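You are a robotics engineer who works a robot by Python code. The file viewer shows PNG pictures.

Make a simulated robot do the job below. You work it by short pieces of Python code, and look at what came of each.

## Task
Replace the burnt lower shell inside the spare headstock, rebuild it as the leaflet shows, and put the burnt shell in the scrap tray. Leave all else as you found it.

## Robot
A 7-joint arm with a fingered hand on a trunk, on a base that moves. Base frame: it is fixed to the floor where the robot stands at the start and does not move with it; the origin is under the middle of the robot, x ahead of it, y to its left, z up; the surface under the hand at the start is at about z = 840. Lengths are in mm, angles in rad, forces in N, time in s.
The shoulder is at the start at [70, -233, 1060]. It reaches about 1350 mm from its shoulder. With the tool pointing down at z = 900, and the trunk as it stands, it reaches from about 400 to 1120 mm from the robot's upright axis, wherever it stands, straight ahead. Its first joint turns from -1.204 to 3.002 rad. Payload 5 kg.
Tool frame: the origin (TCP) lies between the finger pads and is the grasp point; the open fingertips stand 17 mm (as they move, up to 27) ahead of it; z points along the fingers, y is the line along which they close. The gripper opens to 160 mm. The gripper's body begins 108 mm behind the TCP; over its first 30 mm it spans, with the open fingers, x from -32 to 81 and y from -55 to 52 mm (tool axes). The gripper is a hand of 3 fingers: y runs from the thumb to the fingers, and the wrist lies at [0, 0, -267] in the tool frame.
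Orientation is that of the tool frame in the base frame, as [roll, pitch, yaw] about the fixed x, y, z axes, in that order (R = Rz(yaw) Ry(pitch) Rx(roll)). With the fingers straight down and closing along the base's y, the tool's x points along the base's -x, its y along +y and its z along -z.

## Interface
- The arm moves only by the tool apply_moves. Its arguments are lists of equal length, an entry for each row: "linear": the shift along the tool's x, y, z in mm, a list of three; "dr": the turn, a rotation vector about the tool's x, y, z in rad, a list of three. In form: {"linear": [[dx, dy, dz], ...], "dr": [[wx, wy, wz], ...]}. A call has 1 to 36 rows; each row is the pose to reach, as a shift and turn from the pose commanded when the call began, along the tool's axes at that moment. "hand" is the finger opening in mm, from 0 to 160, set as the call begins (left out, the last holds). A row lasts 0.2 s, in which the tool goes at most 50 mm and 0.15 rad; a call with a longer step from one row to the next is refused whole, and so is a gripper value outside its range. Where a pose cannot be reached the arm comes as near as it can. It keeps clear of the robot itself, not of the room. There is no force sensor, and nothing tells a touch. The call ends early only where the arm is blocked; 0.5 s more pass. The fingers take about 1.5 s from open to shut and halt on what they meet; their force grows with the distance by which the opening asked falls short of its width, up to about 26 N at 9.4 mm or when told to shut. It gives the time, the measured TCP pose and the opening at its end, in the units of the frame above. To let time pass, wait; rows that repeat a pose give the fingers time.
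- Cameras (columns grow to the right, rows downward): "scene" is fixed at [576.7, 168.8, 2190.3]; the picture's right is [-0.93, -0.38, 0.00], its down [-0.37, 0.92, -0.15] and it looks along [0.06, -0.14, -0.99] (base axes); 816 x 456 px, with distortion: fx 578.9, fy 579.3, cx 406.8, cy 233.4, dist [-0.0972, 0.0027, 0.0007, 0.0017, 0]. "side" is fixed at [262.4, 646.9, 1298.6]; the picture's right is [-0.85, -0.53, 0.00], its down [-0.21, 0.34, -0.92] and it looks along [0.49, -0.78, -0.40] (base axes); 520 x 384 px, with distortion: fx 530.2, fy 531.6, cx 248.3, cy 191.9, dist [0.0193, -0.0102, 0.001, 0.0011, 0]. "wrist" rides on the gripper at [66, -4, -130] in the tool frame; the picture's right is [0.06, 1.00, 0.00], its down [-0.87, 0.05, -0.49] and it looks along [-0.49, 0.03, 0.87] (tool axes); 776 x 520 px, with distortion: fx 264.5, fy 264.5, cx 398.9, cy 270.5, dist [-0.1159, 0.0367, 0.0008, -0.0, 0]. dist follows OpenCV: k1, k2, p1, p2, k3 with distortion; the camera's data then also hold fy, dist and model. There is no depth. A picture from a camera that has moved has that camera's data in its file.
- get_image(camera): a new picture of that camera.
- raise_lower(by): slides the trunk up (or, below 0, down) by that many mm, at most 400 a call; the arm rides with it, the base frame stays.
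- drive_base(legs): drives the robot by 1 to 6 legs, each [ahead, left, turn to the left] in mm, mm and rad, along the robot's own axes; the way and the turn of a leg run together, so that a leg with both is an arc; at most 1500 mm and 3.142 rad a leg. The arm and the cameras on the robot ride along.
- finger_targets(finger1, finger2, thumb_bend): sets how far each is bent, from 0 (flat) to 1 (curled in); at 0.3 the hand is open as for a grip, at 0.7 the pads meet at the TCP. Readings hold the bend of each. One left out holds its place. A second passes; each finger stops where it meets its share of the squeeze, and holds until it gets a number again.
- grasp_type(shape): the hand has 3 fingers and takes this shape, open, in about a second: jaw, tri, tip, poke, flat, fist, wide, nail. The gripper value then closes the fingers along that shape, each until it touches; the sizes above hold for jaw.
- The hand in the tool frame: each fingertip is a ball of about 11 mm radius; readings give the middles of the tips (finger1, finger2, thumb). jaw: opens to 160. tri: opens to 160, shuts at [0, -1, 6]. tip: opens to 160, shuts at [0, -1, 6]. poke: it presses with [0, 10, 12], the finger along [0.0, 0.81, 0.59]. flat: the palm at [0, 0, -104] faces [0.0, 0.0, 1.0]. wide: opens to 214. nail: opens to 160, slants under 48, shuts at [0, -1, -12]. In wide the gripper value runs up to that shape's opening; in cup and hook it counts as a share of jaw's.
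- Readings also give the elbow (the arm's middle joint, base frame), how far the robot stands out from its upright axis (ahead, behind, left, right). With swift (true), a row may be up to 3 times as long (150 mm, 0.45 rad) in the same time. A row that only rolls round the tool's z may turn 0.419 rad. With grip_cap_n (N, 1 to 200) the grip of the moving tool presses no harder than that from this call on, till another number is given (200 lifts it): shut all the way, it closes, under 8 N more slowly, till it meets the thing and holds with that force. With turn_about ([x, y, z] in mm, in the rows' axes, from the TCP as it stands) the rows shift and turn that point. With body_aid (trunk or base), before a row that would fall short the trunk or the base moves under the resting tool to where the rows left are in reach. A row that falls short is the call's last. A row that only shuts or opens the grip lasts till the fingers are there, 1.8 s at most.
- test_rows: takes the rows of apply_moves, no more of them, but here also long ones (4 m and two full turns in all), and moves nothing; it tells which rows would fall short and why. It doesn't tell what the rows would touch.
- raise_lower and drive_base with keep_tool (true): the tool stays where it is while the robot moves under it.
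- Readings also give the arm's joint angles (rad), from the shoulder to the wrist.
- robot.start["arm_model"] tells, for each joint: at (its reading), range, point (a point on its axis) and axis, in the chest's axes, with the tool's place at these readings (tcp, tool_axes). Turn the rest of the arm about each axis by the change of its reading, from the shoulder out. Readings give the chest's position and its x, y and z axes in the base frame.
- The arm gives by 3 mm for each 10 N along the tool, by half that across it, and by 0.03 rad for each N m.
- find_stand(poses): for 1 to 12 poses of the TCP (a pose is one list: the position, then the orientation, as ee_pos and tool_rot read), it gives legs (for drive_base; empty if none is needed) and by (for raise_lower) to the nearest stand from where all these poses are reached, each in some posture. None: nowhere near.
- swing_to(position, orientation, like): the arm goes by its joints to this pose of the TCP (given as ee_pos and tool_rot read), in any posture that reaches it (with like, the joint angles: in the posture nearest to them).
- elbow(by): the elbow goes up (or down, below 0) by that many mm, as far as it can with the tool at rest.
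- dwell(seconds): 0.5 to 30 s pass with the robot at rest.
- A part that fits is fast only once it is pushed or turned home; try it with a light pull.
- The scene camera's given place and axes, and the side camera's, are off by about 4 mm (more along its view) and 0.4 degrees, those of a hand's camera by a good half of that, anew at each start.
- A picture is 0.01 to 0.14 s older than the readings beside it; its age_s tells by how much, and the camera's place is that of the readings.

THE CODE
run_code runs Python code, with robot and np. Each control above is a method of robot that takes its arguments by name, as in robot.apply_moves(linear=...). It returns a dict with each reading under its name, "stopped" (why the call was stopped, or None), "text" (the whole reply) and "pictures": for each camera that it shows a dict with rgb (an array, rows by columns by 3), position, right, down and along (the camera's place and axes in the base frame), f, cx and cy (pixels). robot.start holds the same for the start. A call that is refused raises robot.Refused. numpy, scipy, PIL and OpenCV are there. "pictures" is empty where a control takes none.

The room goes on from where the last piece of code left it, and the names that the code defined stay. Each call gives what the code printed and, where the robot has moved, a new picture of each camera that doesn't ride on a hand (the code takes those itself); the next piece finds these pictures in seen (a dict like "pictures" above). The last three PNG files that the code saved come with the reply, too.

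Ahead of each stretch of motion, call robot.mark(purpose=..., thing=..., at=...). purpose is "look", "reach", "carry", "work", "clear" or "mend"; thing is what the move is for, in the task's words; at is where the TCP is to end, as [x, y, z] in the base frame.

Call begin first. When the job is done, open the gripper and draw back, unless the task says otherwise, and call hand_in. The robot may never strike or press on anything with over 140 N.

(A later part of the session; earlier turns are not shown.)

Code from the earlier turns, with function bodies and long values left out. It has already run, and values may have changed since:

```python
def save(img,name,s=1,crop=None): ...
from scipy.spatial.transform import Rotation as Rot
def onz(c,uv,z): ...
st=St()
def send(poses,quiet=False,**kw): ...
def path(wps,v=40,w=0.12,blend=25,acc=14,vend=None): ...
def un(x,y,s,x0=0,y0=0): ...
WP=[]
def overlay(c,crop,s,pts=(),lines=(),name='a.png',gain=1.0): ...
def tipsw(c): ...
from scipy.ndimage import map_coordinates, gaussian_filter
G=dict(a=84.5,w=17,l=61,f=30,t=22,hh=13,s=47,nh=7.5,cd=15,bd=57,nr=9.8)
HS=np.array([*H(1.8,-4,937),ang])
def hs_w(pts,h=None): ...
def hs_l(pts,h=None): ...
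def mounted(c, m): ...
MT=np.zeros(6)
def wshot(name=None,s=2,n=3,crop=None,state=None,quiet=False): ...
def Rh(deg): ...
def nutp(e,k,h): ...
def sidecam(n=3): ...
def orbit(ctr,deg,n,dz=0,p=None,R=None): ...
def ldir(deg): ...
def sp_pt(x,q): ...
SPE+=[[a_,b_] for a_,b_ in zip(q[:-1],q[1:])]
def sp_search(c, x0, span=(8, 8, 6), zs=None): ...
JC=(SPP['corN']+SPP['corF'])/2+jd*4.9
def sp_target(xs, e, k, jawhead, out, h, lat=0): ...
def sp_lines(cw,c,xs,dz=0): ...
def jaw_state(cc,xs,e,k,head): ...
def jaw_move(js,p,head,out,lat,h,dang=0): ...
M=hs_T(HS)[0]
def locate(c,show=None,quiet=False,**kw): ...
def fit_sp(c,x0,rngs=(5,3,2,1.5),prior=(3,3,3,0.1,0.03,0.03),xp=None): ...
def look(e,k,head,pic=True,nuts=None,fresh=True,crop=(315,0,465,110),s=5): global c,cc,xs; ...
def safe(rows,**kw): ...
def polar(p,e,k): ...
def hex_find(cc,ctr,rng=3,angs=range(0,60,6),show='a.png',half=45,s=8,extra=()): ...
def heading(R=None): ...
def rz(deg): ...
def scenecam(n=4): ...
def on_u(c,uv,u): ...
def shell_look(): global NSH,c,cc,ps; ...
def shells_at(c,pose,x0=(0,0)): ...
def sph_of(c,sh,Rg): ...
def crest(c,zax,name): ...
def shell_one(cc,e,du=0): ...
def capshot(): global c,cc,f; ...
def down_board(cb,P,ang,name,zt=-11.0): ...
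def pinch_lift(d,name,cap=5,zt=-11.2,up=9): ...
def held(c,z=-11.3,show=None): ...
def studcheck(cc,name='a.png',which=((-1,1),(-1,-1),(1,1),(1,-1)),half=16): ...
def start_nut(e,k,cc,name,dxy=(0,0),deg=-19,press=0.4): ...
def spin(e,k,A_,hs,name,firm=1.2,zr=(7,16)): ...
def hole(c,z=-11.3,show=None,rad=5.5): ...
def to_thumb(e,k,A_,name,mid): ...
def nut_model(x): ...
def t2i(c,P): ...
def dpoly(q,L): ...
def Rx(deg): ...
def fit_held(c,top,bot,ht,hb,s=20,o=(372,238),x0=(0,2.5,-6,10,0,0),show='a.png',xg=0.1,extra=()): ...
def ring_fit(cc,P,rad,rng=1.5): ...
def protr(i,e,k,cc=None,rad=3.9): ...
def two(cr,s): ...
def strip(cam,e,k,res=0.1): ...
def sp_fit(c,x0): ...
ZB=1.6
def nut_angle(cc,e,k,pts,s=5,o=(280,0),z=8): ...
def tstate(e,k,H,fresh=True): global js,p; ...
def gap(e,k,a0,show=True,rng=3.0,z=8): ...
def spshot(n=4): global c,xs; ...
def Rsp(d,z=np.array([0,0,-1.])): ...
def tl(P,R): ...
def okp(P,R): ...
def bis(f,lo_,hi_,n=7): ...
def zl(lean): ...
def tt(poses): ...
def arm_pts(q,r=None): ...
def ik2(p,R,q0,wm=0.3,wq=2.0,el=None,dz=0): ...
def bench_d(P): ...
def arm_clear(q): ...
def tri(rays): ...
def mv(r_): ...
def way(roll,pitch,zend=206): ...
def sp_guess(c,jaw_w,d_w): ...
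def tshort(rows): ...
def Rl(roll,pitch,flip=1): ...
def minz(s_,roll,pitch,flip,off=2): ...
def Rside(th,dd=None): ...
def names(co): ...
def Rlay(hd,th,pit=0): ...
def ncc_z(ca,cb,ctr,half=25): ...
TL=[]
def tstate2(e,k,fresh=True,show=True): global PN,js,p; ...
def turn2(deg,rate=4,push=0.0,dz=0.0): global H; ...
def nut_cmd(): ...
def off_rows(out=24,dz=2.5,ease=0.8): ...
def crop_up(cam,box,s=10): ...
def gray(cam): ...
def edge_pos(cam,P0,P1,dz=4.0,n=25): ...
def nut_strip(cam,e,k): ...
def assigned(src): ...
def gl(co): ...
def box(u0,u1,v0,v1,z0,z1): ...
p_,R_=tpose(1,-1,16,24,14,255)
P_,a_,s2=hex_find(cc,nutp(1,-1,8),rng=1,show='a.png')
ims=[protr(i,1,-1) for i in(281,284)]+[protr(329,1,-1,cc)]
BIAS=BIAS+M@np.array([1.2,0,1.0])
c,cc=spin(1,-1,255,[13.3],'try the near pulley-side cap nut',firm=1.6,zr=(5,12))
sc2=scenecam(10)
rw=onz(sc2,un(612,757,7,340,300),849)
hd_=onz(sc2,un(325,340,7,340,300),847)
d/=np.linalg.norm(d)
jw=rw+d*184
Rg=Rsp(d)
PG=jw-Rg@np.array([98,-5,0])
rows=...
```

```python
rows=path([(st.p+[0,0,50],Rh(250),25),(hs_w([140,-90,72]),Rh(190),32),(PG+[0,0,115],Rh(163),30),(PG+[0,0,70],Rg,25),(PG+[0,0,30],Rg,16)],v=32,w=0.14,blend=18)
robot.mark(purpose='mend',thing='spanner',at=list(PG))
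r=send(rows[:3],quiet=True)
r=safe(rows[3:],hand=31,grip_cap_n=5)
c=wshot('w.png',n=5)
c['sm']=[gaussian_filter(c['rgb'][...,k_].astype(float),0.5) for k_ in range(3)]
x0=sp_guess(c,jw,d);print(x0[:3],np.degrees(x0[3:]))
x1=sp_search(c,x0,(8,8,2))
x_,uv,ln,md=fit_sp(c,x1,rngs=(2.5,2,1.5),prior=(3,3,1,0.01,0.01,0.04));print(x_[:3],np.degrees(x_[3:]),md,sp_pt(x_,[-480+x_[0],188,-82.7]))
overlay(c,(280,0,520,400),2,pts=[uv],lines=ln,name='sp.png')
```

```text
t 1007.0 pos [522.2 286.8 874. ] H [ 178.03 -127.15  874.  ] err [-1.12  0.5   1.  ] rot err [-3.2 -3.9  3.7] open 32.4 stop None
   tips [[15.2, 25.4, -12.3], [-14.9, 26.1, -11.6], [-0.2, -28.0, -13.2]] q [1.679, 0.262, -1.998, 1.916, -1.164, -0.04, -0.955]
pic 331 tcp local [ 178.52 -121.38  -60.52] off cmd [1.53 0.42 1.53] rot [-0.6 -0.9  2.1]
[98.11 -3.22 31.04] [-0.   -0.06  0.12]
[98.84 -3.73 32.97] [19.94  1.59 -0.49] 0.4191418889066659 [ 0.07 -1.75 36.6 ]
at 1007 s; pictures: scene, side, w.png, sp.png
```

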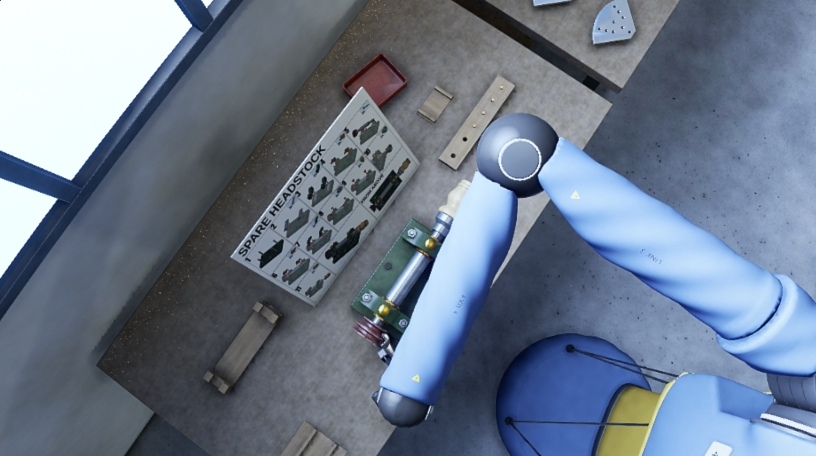

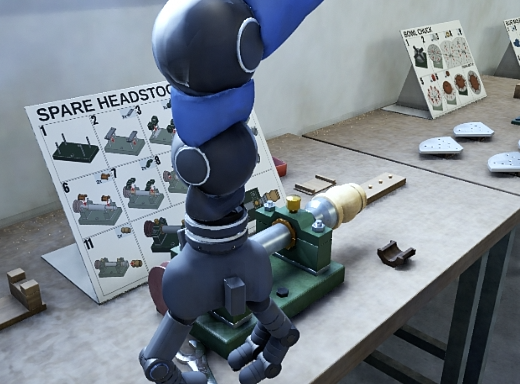

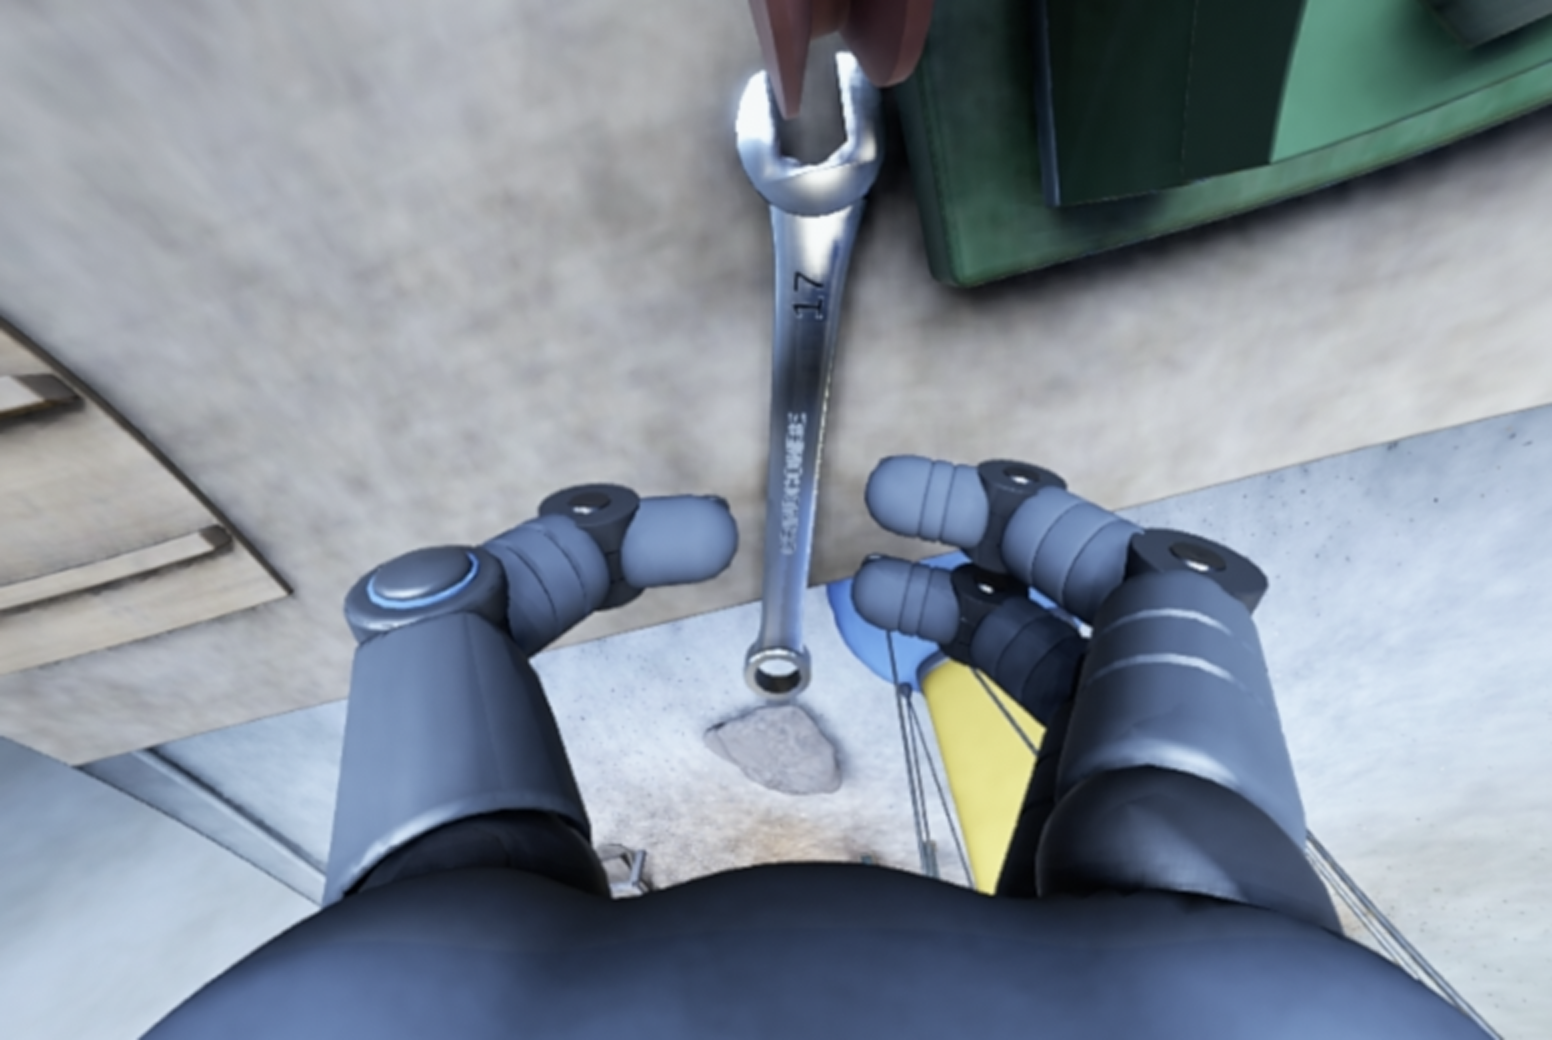

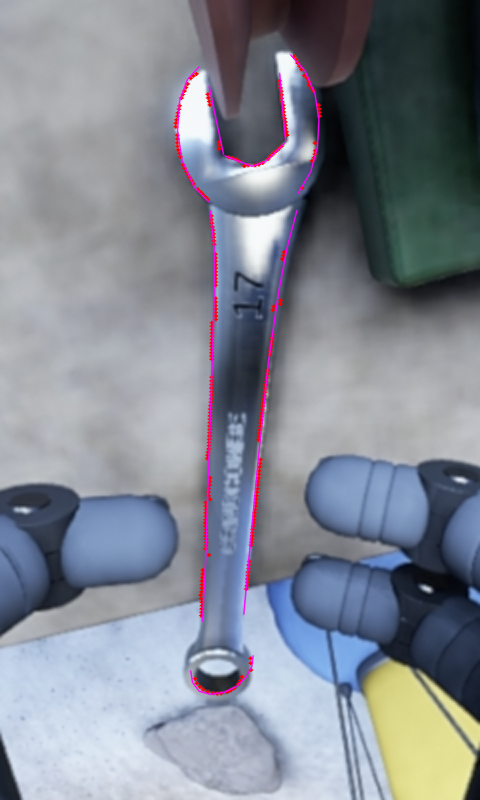

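```python
P=st.p.copy()+st.R@np.array([0.5,0,0]);P[2]=838.8
rows=path([(P+[0,0,8],st.R,10),(P,st.R,4)],v=10,acc=5,blend=3)
r=send(rows)
r=send([(st.p,st.R)]*3,hand=0,grip_cap_n=5)
c=wshot(n=4)
x_=sp_fit(c,np.array([97.3,-4.5,0,0.02,0,-0.01]))
save(np.concatenate([WP[i]['rgb'][0:400,340:460] for i in (288,317,len(WP)-1)],1),'a.png',3)
```

```text
t 1008.7 pos [520.3 286.5 841.1] H [ 177.32 -128.93  841.1 ] err [-3.44  0.47  2.3 ] rot err [-1.4 -5.1  3.7] open 32.4 stop None
   tips [[15.2, 25.4, -12.3], [-14.9, 26.1, -11.6], [-0.2, -28.0, -13.2]] q [1.635, 0.257, -2.021, 1.888, -1.141, -0.08, -0.976]
t 1010.5 pos [521.7 286.2 840. ] H [ 177.34 -127.5   840.  ] err [-2.04  0.17  1.2 ] rot err [-1.4 -5.1  3.7] open 9.0 stop None
   tips [[15.0, 13.9, -13.3], [-14.2, 13.6, -11.6], [-0.1, -19.5, -12.9]] q [1.635, 0.257, -2.021, 1.888, -1.141, -0.08, -0.977]
pic 332 tcp local [ 179.   -121.89  -94.34] off cmd [ 2.18 -0.56  1.91] rot [ 1.3 -4.   5. ]
spanner in hand [98.77 -4.97  0.8 ] [ 2.23 -0.17 -0.79] 0.35 324
at 1010 s; pictures: scene, side, sp.png, a.png
```

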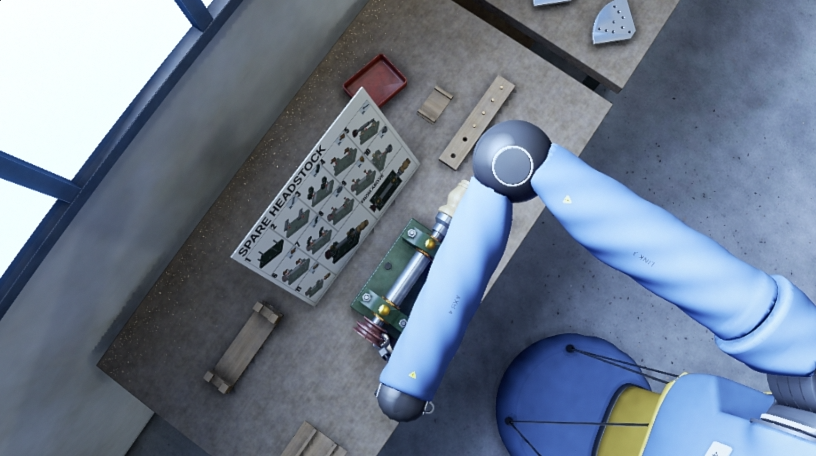

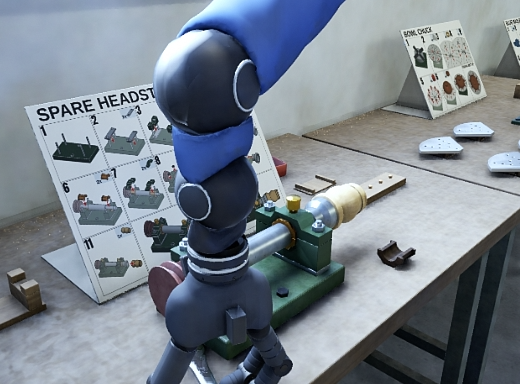

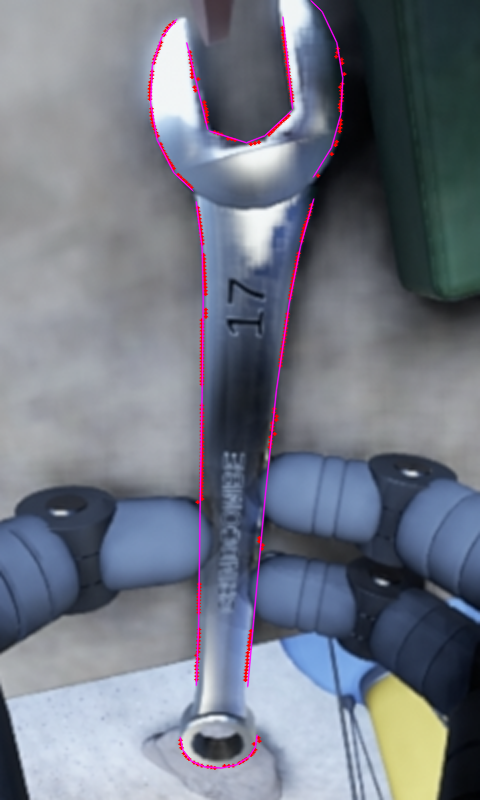

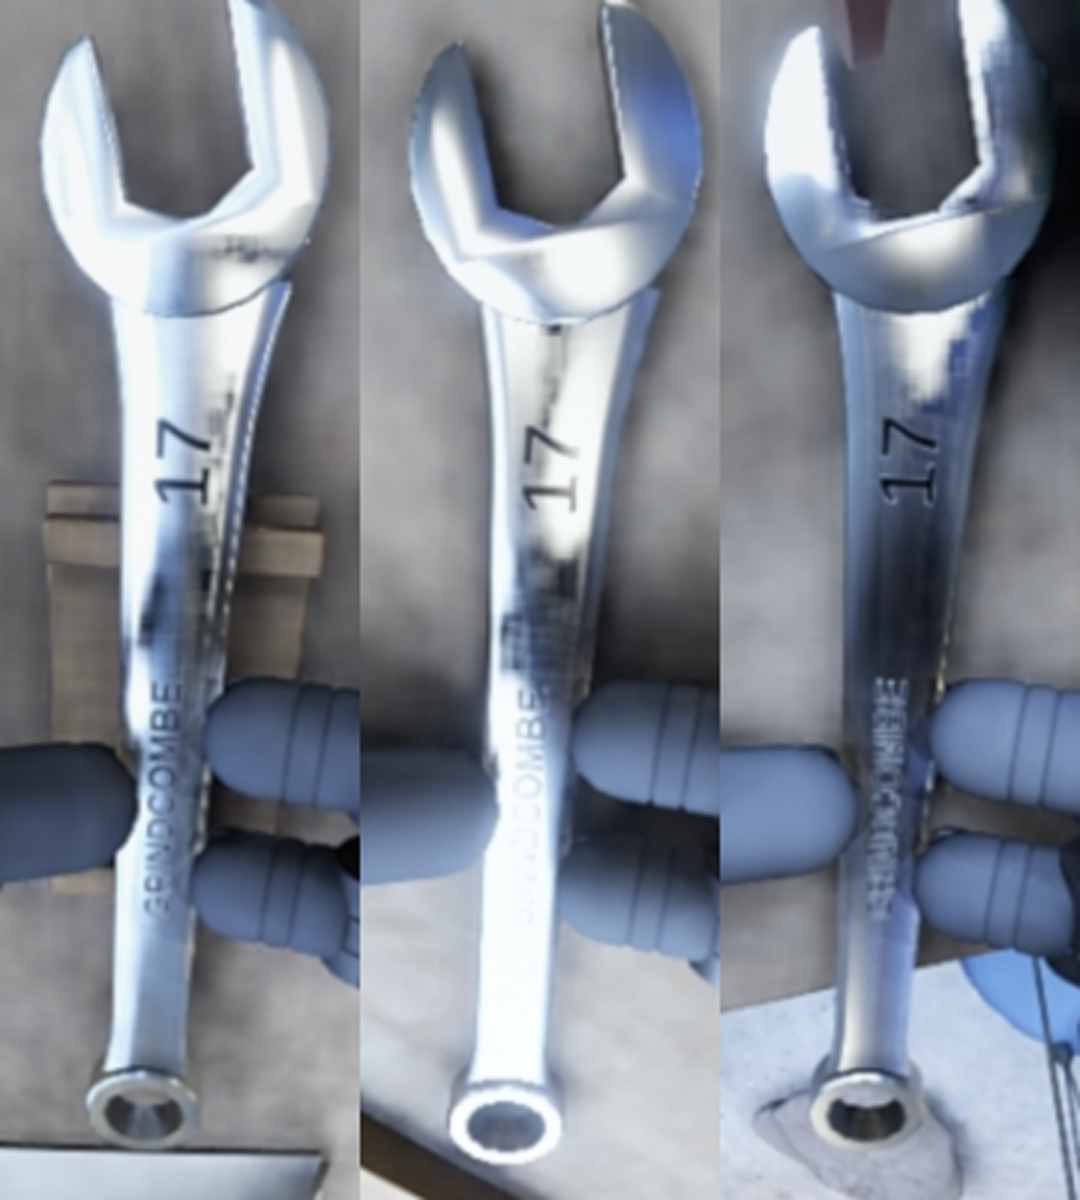

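```python
r=send([(st.p+[0,0,0.3],st.R)]*2,hand=0,grip_cap_n=15,quiet=True)
p0=st.p.copy();u_=M[:,0]
rows=[(p0+[0,0,z_]+u_*k_,st.R) for z_,k_ in((0.3,0),(1,0),(3,0),(7,1),(11,5),(13,13),(14,24),(16,35),(20,43),(26,47),(30,48))]
robot.mark(purpose='mend',thing='spanner',at=list(rows[-1][0]))
r=safe(rows,hand=0,grip_cap_n=200)
c=wshot(n=4)
xs=sp_fit(c,np.array([98.5,-5,2,0.03,0,-0.01]))
save(np.concatenate([WP[i]['rgb'][0:400,340:460] for i in (288,318,len(WP)-1)],1),'a.png',3)
print(SPE[:14] if isinstance(SPE,list) else SPE)
print(G)
```

```text
t 1013.6 pos [532.2 335.2 870.6] H [ 227.45 -127.96  870.6 ] err [-1.85  2.29  1.5 ] rot err [-1.4 -5.1  3.7] open 5.0 stop None
   tips [[15.5, 12.7, -11.7], [-14.7, 13.0, -10.8], [0.3, -18.7, -11.1]] q [1.67, 0.183, -1.983, 1.84, -1.168, -0.016, -0.944]
pic 333 tcp local [ 227.02 -123.23  -64.2 ] off cmd [ 2.2  -1.9   1.75] rot [ 0.7 -3.   3.9]
spanner in hand [98.66 -6.13  2.89] [ 1.79 -0.47 -0.9 ] 0.33 333
[[array([-490.83,  203.45,  -81.  ]), array([-487.93,  206.34,  -81.  ])], [array([-487.93,  206.34,  -81.  ]), array([-483.36,  208.22,  -81.  ])], [array([-483.36,  208.22,  -81.  ]), array([-477.17,  208.63,  -81.  ])], [array([-477.17,  208.63,  -81.  ]), array([-470.78,  207.38,  -81.  ])], [array([-470.78,  207.38,  -81.  ]), array([-464.91,  203.93,  -81.  ])], [array([-464.91,  203.93,  -81.  ]), array([-461.69,  199.88,  -81.  ])], [array([-496.42,  179.95,  -81.  ]), array([-493.75,  175.56,  -81.  ])], [array([-493.75,  175.56,  -81.  ]), array([-489.3,  172.1,  -81. ])], [array([-489.3,  172.1,  -81. ]), array([-483.75,  170.17,  -81.  ])], [array([-483.75,  170.17,  -81.  ]), array([-477.5,  169.8,  -81. ])], [array([-477.5,  169.8,  -81. ]), array([-471.47,  171.07,  -81.  ])], [array([-471.47,  171.07,  -81.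  ]), array([-465.71,  174.35,  -81.  ])], [array([-459.72,  199.16,  -82.  ]), array([-450.29,  197.65,  -82.  ])], [array([-450.29,  197.65,  -82.  ]), array([-439.51,  197.19,  -82.  ])]]
{'a': 84.9, 'w': 16.9, 'l': 61.95, 'f': np.float64(31.11719703526153), 't': np.float64(21.96110713138933), 'hh': np.float64(12.95829274271968), 's': 48, 'nh': np.float64(7.852274126148996), 'cd': 15, 'bd': 57, 'nr': np.float64(9.799064830764005), 'bv': np.float64(55.041835154506124), 'bz': np.float64(-59.932622677624906), 'br': np.float64(9.090150306738641)}
at 1014 s; pictures: scene, side, sp.png, a.png
```

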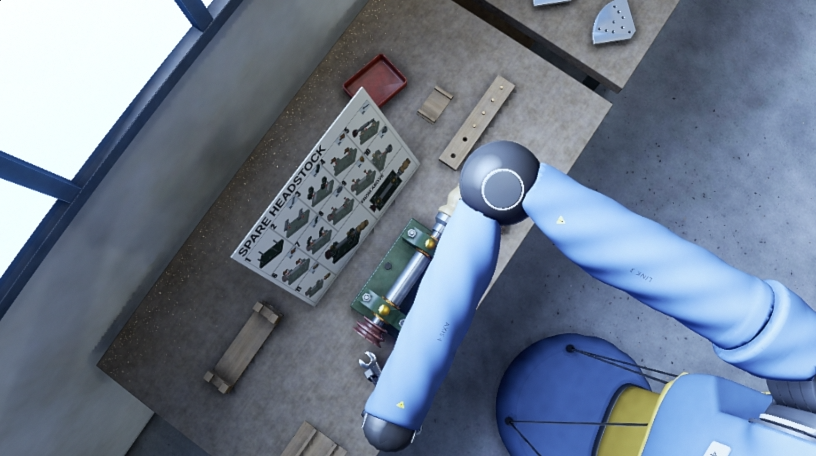

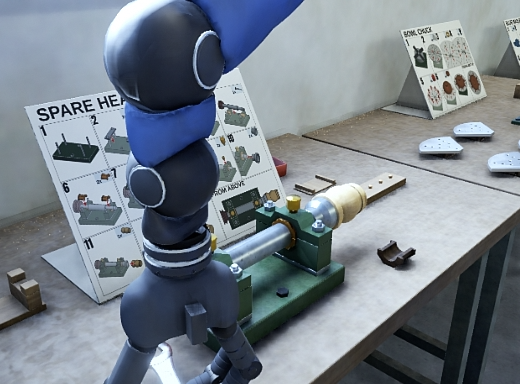

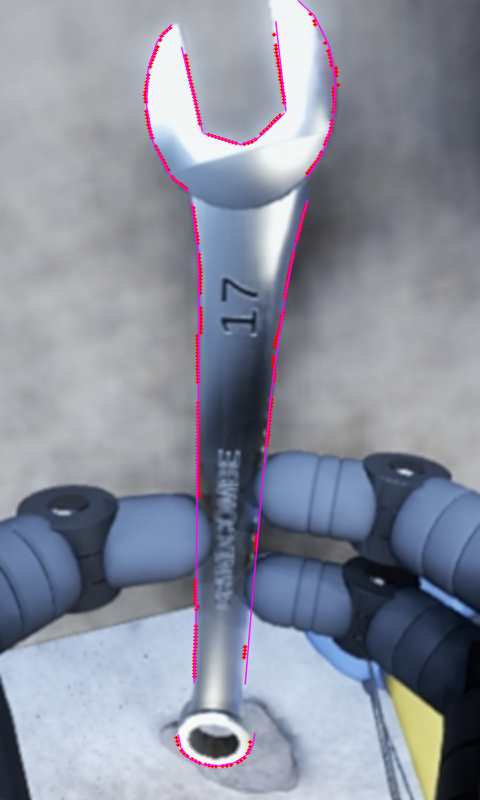

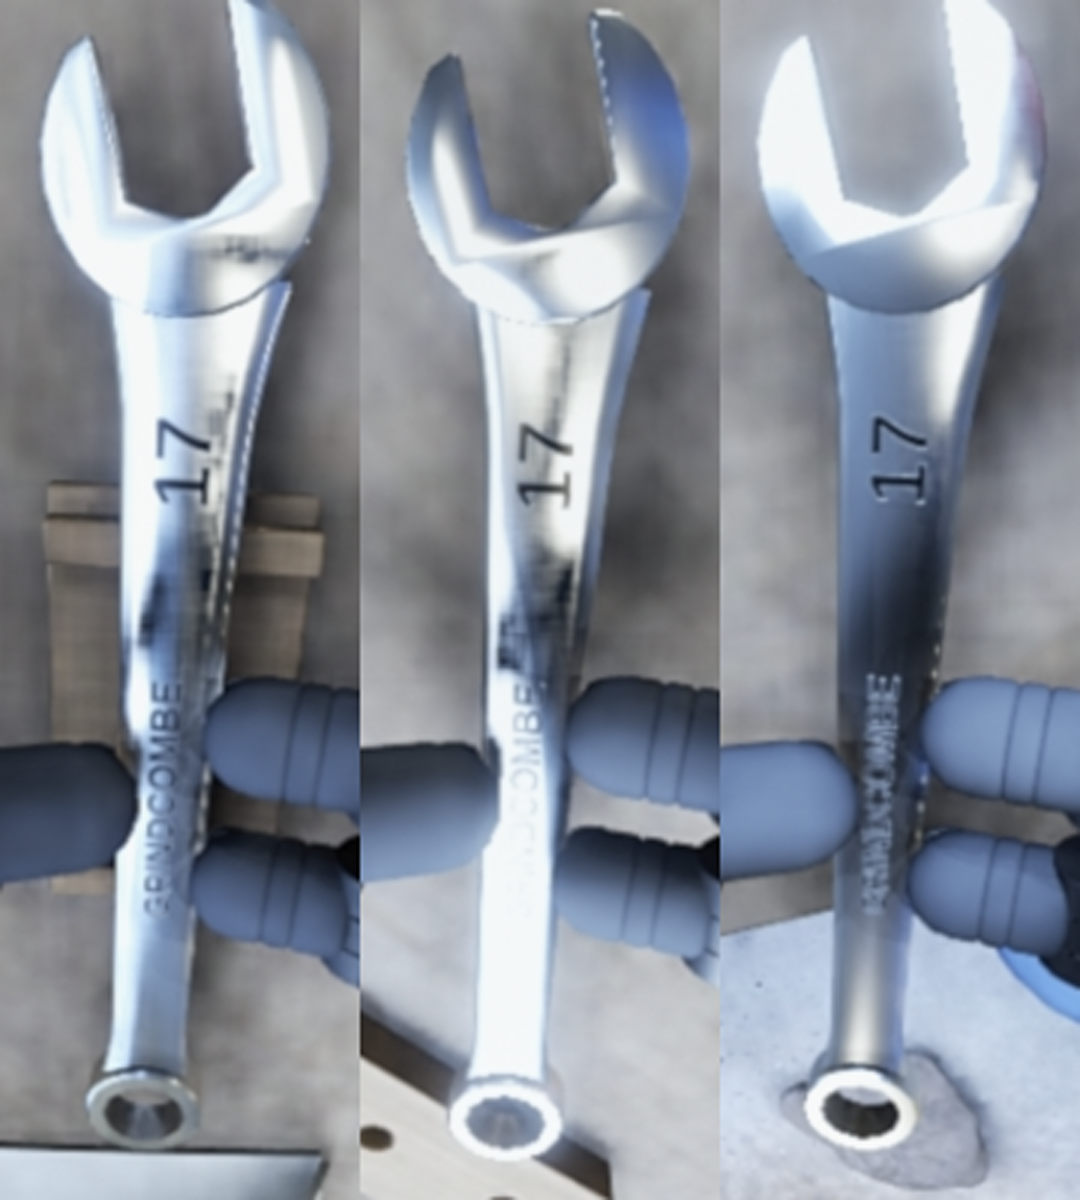

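```python
def pitchj(pose,xs,deg,head):
    "lean about the jaw's own cross axis, so that the slot's faces stay upright"
    p,R=pose;jc=p+R@sp_pt(xs,JC);ax=ldir(head+90)
    Rr=Rot.from_rotvec(ax*np.radians(deg)).as_matrix()
    if (Rr@(p-jc))[2]<(p-jc)[2]: Rr=Rr.T
    return jc+Rr@(p-jc),Rr@R
def sp_level(xs):
    x_=xs.copy();x_[3]=np.radians(1.5);return x_
H=314.5
up=pitchj(sp_target(sp_level(xs),1,-1,H,23,45),xs,3,H)
print(hs_l(up[0]),heading(up[1])%360)
rows=path([(st.p+[0,0,60],st.R,22),(hs_w([215,-122,52]),Rh(163),25),(hs_w([120,-135,58]),Rh(183),28),(up[0],up[1],22)],v=30,acc=7,blend=30,w=0.10)
print([np.round(hs_l(P+R2@sp_pt(xs,JC))).astype(int).tolist() for P,R2 in rows])
robot.mark(purpose='carry',thing='spanner to the near pulley-side cap nut',at=up[0].tolist())
r=safe(rows)
js,p=look(1,-1,H,nuts=(),crop=(280,0,520,140),pic=False)
print('ee z',st.last['ee_pos'][2]-HS[2])
g=gap(1,-1,45)
```

```text
[  16.22 -147.67   52.46] 208.87351418304635
[[196, -27, -63], [196, -27, -49], [196, -27, -29], [196, -27, -8], [194, -26, 17], [190, -26, 37], [180, -27, 49], [163, -30, 52], [146, -33, 53], [131, -37, 54], [118, -41, 53], [105, -47, 51], [92, -52, 49], [80, -58, 47], [72, -62, 46], [69, -64, 45]]
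t 1017.2 pos [462.1 135.2 987.1] H [  16.97 -152.69  987.1 ] err [-1.43  0.37 -0.41] rot err [-1.8  1.6  4.2] open 4.6 stop None
   tips [[15.5, 12.7, -11.7], [-14.7, 13.0, -10.8], [0.3, -18.7, -11.1]] q [1.901, 0.52, -2.023, 2.218, -1.23, 0.093, -1.794]
spanner in hand [98.56 -5.39  2.48] [ 1.85 -0.41 -0.64] 0.39 339
  fit: tcp shift [ 1.72 -0.92  2.18] rot [ 2.75 -5.75  1.14] n 264 md 0.2
jaw: out, lateral, height, angle [23.01  2.27 51.    0.01]
ee z 52.05407680614826
  nut flats 46.2 (score 35, off [-2.  0.]) -> jaw heading wanted 316.2; out, lat, h, angle [22.21  2.39 48.2  -1.78] ee z 52.1
at 1017 s; pictures: scene, side, a.png
```

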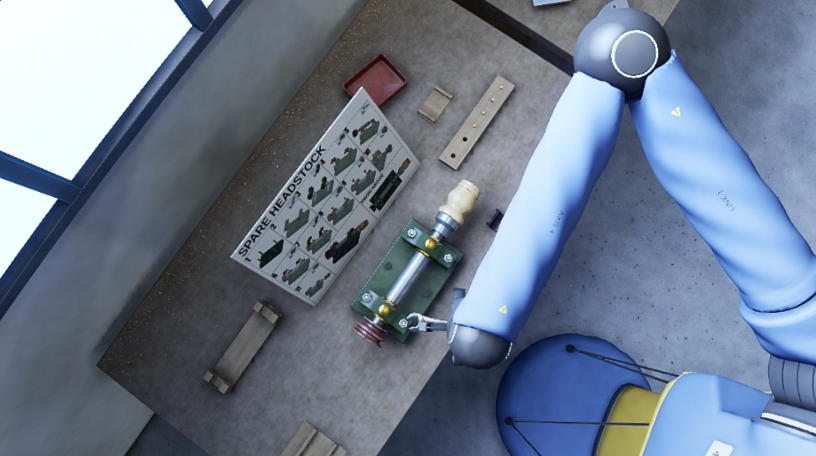

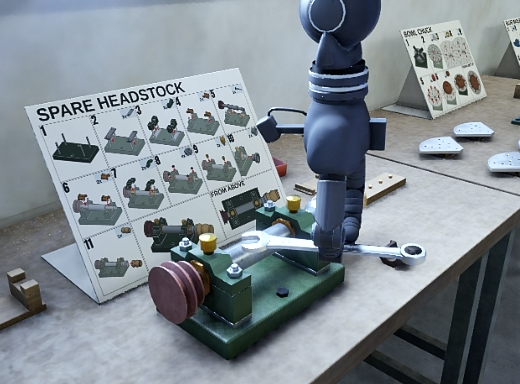

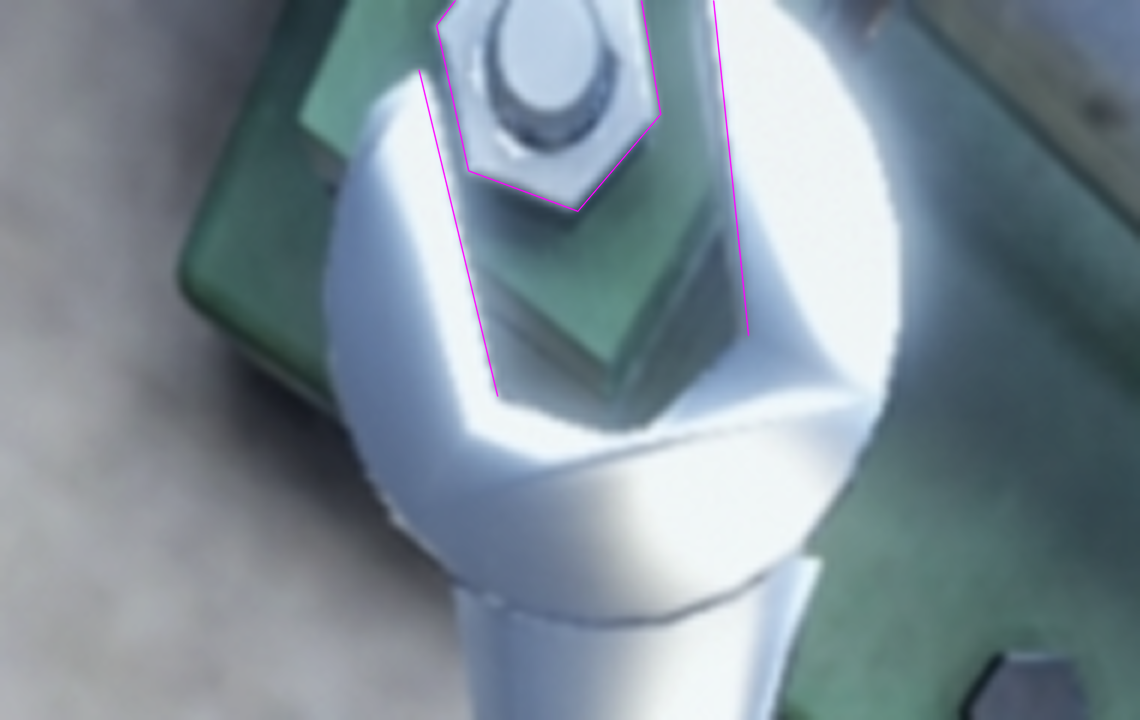

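```python
H=315.2
js,p=jaw_state(cc,xs,1,-1,H);print(js)
js[2]=47.8
t1=jaw_move(js,p,H,24,0,7.0)
robot.mark(purpose='work',thing='spanner on the near pulley-side cap nut',at=t1[0].tolist())
r=safe(path([(t1[0]+[0,0,22],t1[1],14),(t1[0]+[0,0,6],t1[1],8),(t1[0],t1[1],4)],v=14,acc=5,blend=5))
js,p=look(1,-1,H,nuts=(),crop=(280,0,520,140))
print('ee z',st.last['ee_pos'][2]-HS[2])
s_=sidecam(10);overlay(s_,(205,245,295,305),12,lines=sp_lines(cc,s_,xs,ZB)[:2],name='b.png')
```

```text
[22.98  2.55 51.   -0.69]
t 1018.9 pos [462.7 131.7 947.7] H [  13.68 -151.34  947.7 ] err [-1.78  0.67  0.99] rot err [ 0.6 -2.9 -1.9] open 4.6 stop None
   tips [[15.5, 12.7, -11.7], [-14.7, 13.0, -10.8], [0.3, -18.7, -11.1]] q [1.84, 0.52, -2.051, 2.201, -1.211, 0.016, -1.82]
spanner in hand [98.51 -5.05  2.34] [ 1.59 -0.25 -0.41] 0.22 236
  fit: tcp shift [ 0.93  0.36 -0.46] rot [ 0.53 -3.78  0.2 ] n 237 md 0.19
jaw: out, lateral, height, angle [25.07 -1.47  9.74 -0.47]
ee z 12.654076806148282
at 1019 s; pictures: scene, side, a.png, b.png
```

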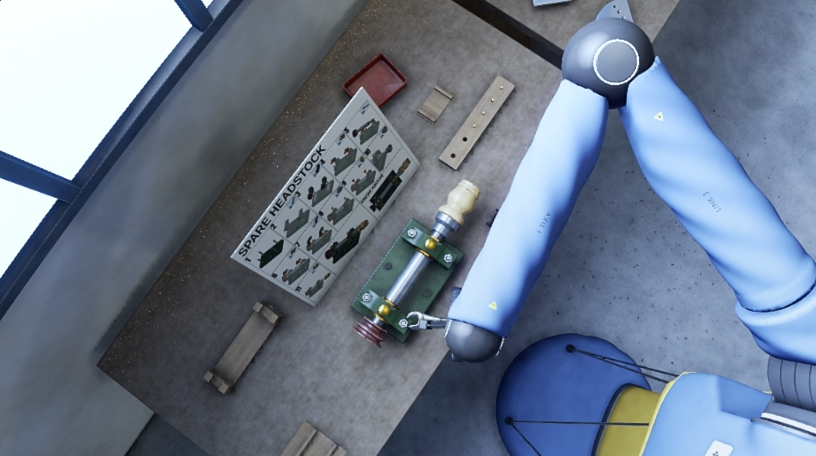

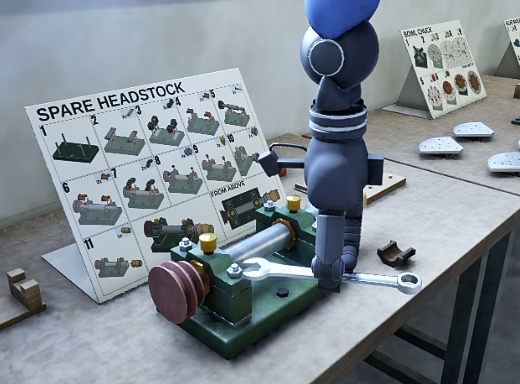

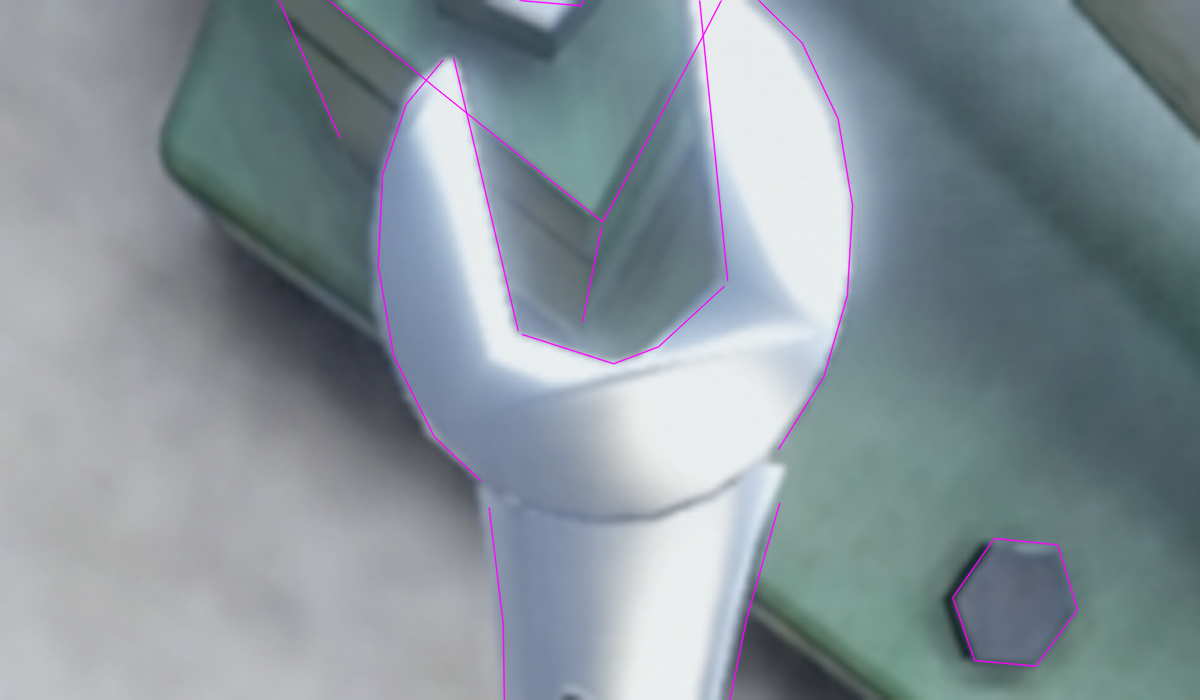

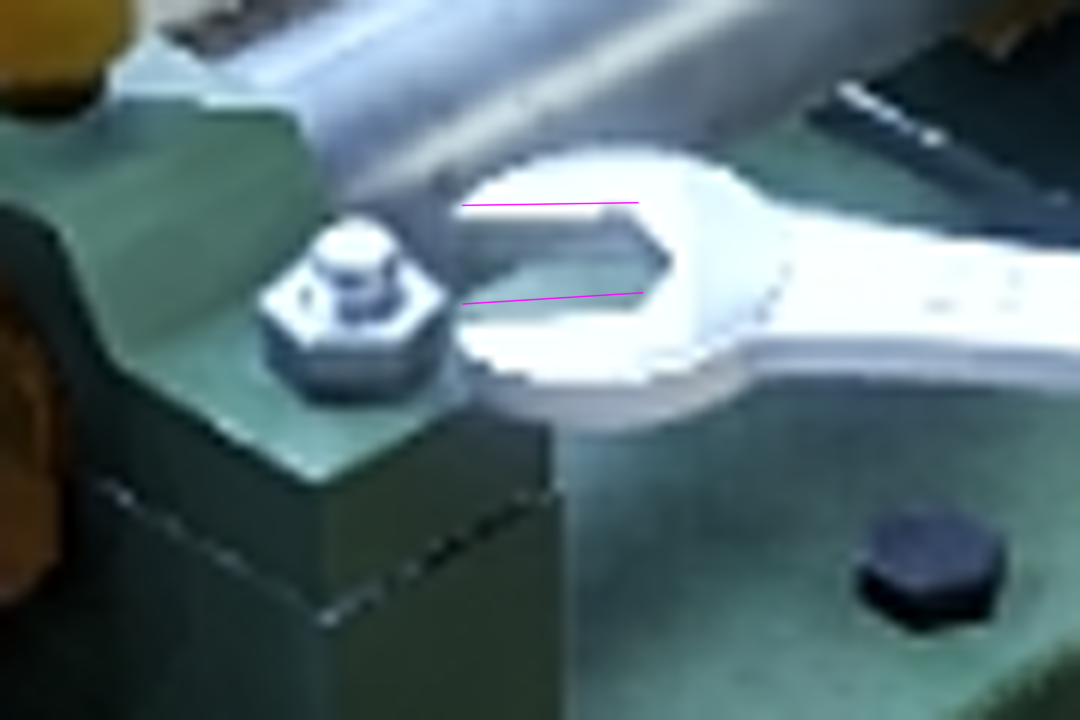

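```python
t0=jaw_move(js,p,H,js[0]-3,0.1,js[2]-0.8,0);t1=jaw_move(js,p,H,1.6,0.1,js[2]-0.8,0)
r=send([t0]+[(t0[0]+(t1[0]-t0[0])*s,t1[1]) for s in(0.12,0.26,0.42,0.58,0.74,0.9,1)])
tstate2(1,-1)
print('ee z',st.last['ee_pos'][2]-HS[2])
s_=sidecam(10);overlay(s_,(205,245,295,305),12,lines=sp_lines(cc,s_,xs,ZB)[:2],name='b.png')
```

```text
t 1020.6 pos [480.8 144.5 946.5] H [  30.13 -136.47  946.5 ] err [-2.84  0.18  0.59] rot err [ 0.9 -0.7 -0.2] open 4.7 stop None
   tips [[15.0, 14.2, -9.3], [-14.7, 13.0, -10.8], [0.2, -18.5, -12.4]] q [1.84, 0.49, -2.053, 2.15, -1.203, 0.038, -1.848]
spanner in hand [98.46 -4.61  1.91] [ 1.42 -0.14 -0.58] 0.35 300
  fit: tcp shift [ 1.3  -0.01  1.06] rot [ 0.   -1.76  1.38] n 243 md 0.2
jaw: out, lateral, height, angle [1.05 0.36 8.8  0.18]
  cmd 315.2 jaw 315.4 nut 315.4 (flats 45.4, score 41) out 1.9 lat -0.2 h 8.8 | lag tool [-1.3 -1.1 -1.5] yaw -0.05 tips y [14.2, 13.0, -18.5] z [-9.3, -10.8, -12.4]
ee z 11.454076806148237
at 1023 s; pictures: scene, side, a.png, b.png
```

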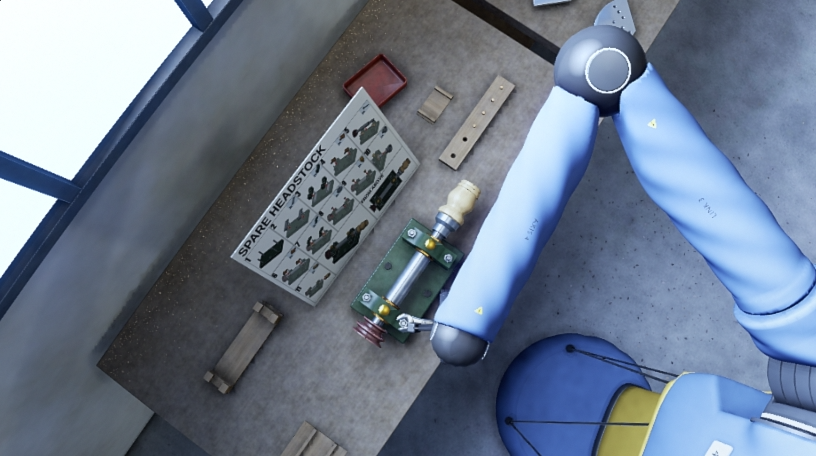

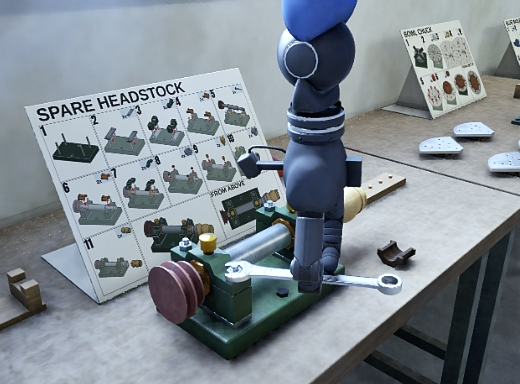

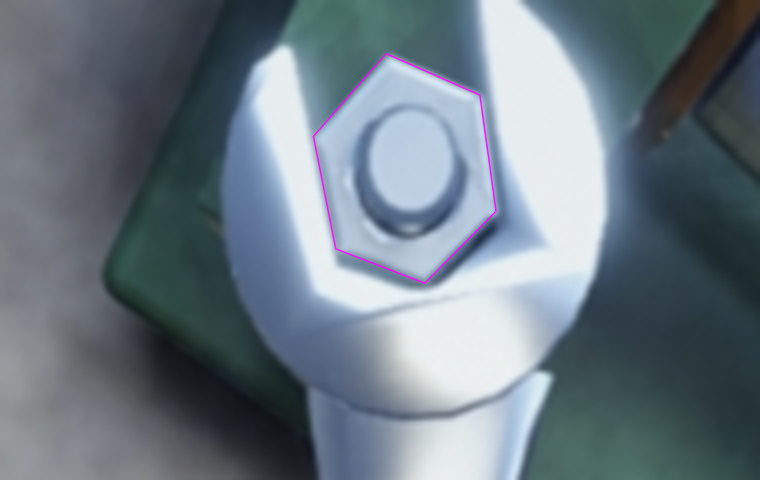

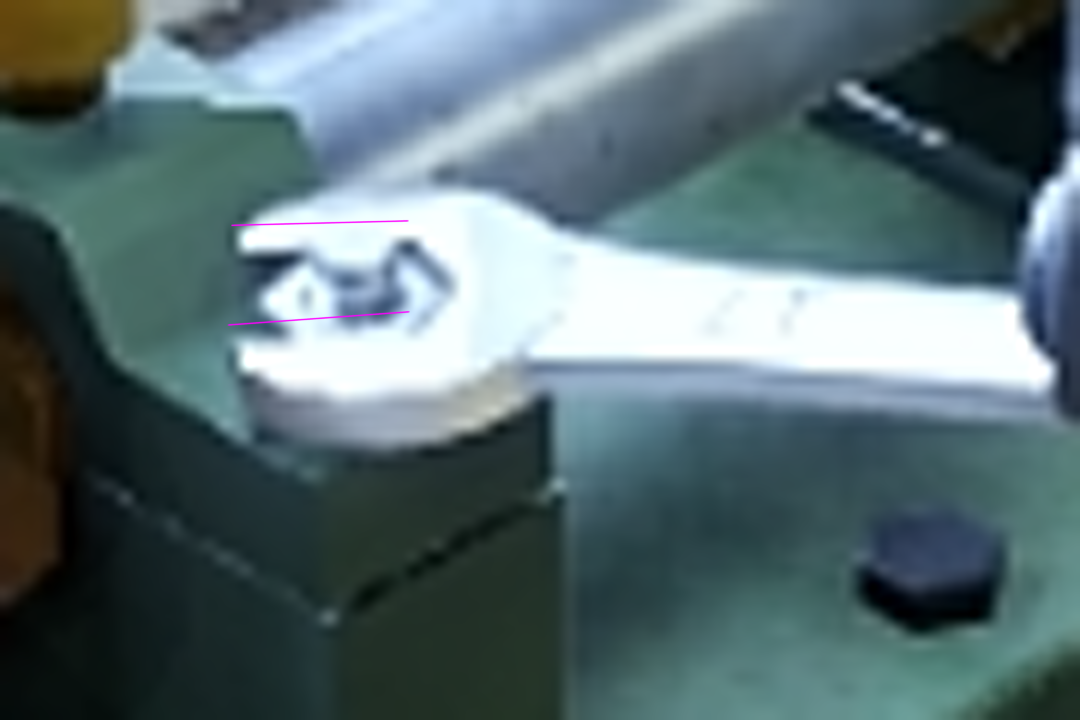

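```python
import io,contextlib
def quiet(f,*a,**k):
    b=io.StringIO()
    with contextlib.redirect_stdout(b): r=f(*a,**k)
    return r,b.getvalue()
def tighten(e,k,Hend,step=7,rate=3.5,lim=3.0):
    ref=TL[-1]
    while H>Hend+0.5:
        o_=ref.get('out',1.5)
        turn2(-min(step,H-Hend),rate=rate)
        (o_,l_),txt=quiet(tstate2,e,k);L_=txt.strip().split('\n');print(L_[-1],'| x %.1f roll %.1f'%(xs[0],np.degrees(xs[3])),'ee z %.1f'%(st.last['ee_pos'][2]-HS[2]))
        t=TL[-1]
        dy=np.mean([t['tips'][i][1]-ref['tips'][i][1] for i in(0,1)])
        if t['nut']-H>lim+(ref['nut']-ref['H']) or dy>1.8 or abs(xs[0]-ref['xs'][0])>2.5 or abs(np.degrees(xs[3]-ref['xs'][3]))>3 or o_>4.5 or st.last['opening']<3:
            print('halt');return False
    return True
robot.mark(purpose='work',thing='tighten the near pulley-side cap nut',at=orbit(nutp(1,-1,0),-56,1)[0][0].tolist())
tighten(1,-1,259)
```

```text
cmd 308.2 jaw 308.8 nut 310.4 (flats 40.4, score 39) out 1.7 lat -0.3 h 8.2 | lag tool [-1.7 -0.8 -1.8] yaw 0.06 tips y [14.2, 14.3, -18.5] z [-9.3, -10.6, -12.4] | x 98.5 roll 1.5 ee z 10.6
  cmd 301.2 jaw 301.9 nut 303.2 (flats 33.2, score 38) out 1.7 lat 0.0 h 8.7 | lag tool [-1.6 -1.  -1.9] yaw 0.13 tips y [14.2, 14.2, -18.5] z [-9.3, -9.5, -12.4] | x 98.4 roll 2.1 ee z 10.5
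  cmd 294.2 jaw 295.3 nut 295.9 (flats 25.9, score 37) out 0.1 lat -0.1 h 8.8 | lag tool [-2.1 -1.  -2.4] yaw 0.05 tips y [14.2, 14.2, -18.5] z [-9.3, -9.5, -12.4] | x 100.2 roll 2.0 ee z 11.1
  cmd 287.2 jaw 287.6 nut 288.7 (flats 18.7, score 35) out 1.7 lat 0.0 h 8.4 | lag tool [-1.8 -2.3 -0.8] yaw -0.12 tips y [13.9, 13.2, -18.5] z [-11.7, -12.0, -12.4] | x 98.5 roll 2.5 ee z 11.0
  cmd 280.2 jaw 280.9 nut 282.6 (flats 12.6, score 36) out 1.5 lat 0.9 h 8.2 | lag tool [-3.1 -1.5 -1.4] yaw 0.06 tips y [13.9, 13.2, -18.5] z [-11.7, -12.0, -12.4] | x 98.7 roll 2.4 ee z 10.7
  cmd 273.2 jaw 273.5 nut 274.2 (flats 4.2, score 34) out 1.5 lat 0.1 h 7.4 | lag tool [-2.6  0.7 -3.2] yaw -0.09 tips y [13.9, 13.2, -18.5] z [-11.7, -12.0, -12.4] | x 98.4 roll 2.5 ee z 11.1
  cmd 266.2 jaw 266.3 nut 267.4 (flats 57.4, score 32) out 1.4 lat 0.1 h 7.3 | lag tool [-1.8 -0.6 -1.5] yaw 0.04 tips y [13.9, 13.2, -17.6] z [-11.7, -12.0, -10.6] | x 98.4 roll 2.7 ee z 11.5
  cmd 259.2 jaw 259.5 nut 265.8 (flats 55.8, score 33) out 3.0 lat -4.3 h 7.0 | lag tool [-2.4  5.3 -2.3] yaw 0.65 tips y [16.8, 18.0, -14.5] z [-10.3, -9.4, -12.2] | x 96.8 roll 2.7 ee z 12.5
halt
at 1047 s; pictures: scene, side, a.png
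```

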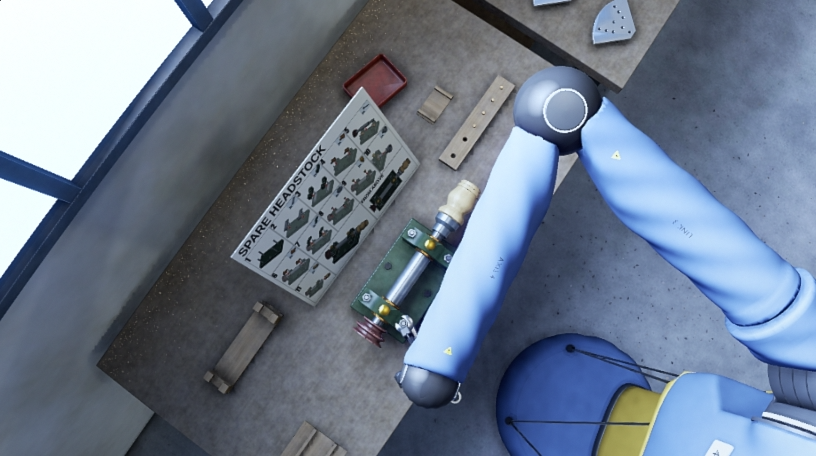

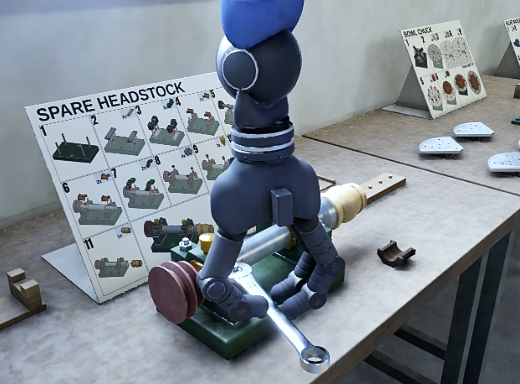

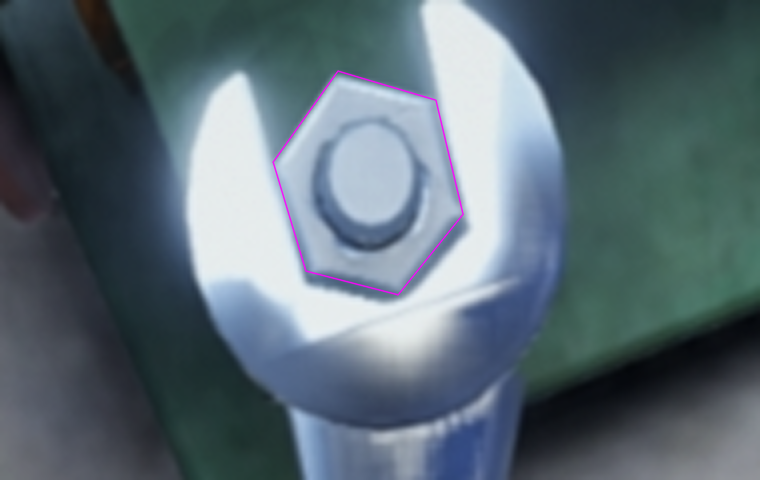

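```python
pa,Ra,_=st.log[-2];pb,Rb_,_=st.log[-1]
def screw_ctr(pa,Ra,pb,Rb_):
    Rz=Rb_@Ra.T;A2=(np.eye(3)-Rz)[:2,:2];c2=np.linalg.solve(A2,(pb-Rz@pa)[:2]);return np.array([c2[0],c2[1],pa[2]])
ctr=screw_ctr(pa,Ra,pb,Rb_);print(hs_l(ctr))
rows=[orbit(ctr,a_,1)[0] for a_ in(2.5,5.5,7.7,8.3)]
robot.mark(purpose='clear',thing='spanner off the near pulley-side cap nut',at=rows[-1][0].tolist())
safe(rows,quiet=True);H+=8.3
xs=TL[-2]['xs'].copy()
tstate2(1,-1)
```

```text
[ 83.88 -46.59  10.86]
spanner in hand [97.87 -3.47  2.64] [ 2.96  0.19 -1.08] 0.25 339
  fit: tcp shift [-1.66  0.23 -0.83] rot [-0.9   0.51  5.37] n 62 md 0.23
jaw: out, lateral, height, angle [ 1.54 -0.62  6.03  0.73]
  cmd 267.5 jaw 268.2 nut 268.7 (flats 58.7, score 34) out 0.7 lat 0.0 h 6.0 | lag tool [-1.9 -2.3 -1.3] yaw -0.22 tips y [13.9, 15.0, -16.4] z [-9.5, -10.3, -11.0]
at 1048 s; pictures: scene, side, a.png
```

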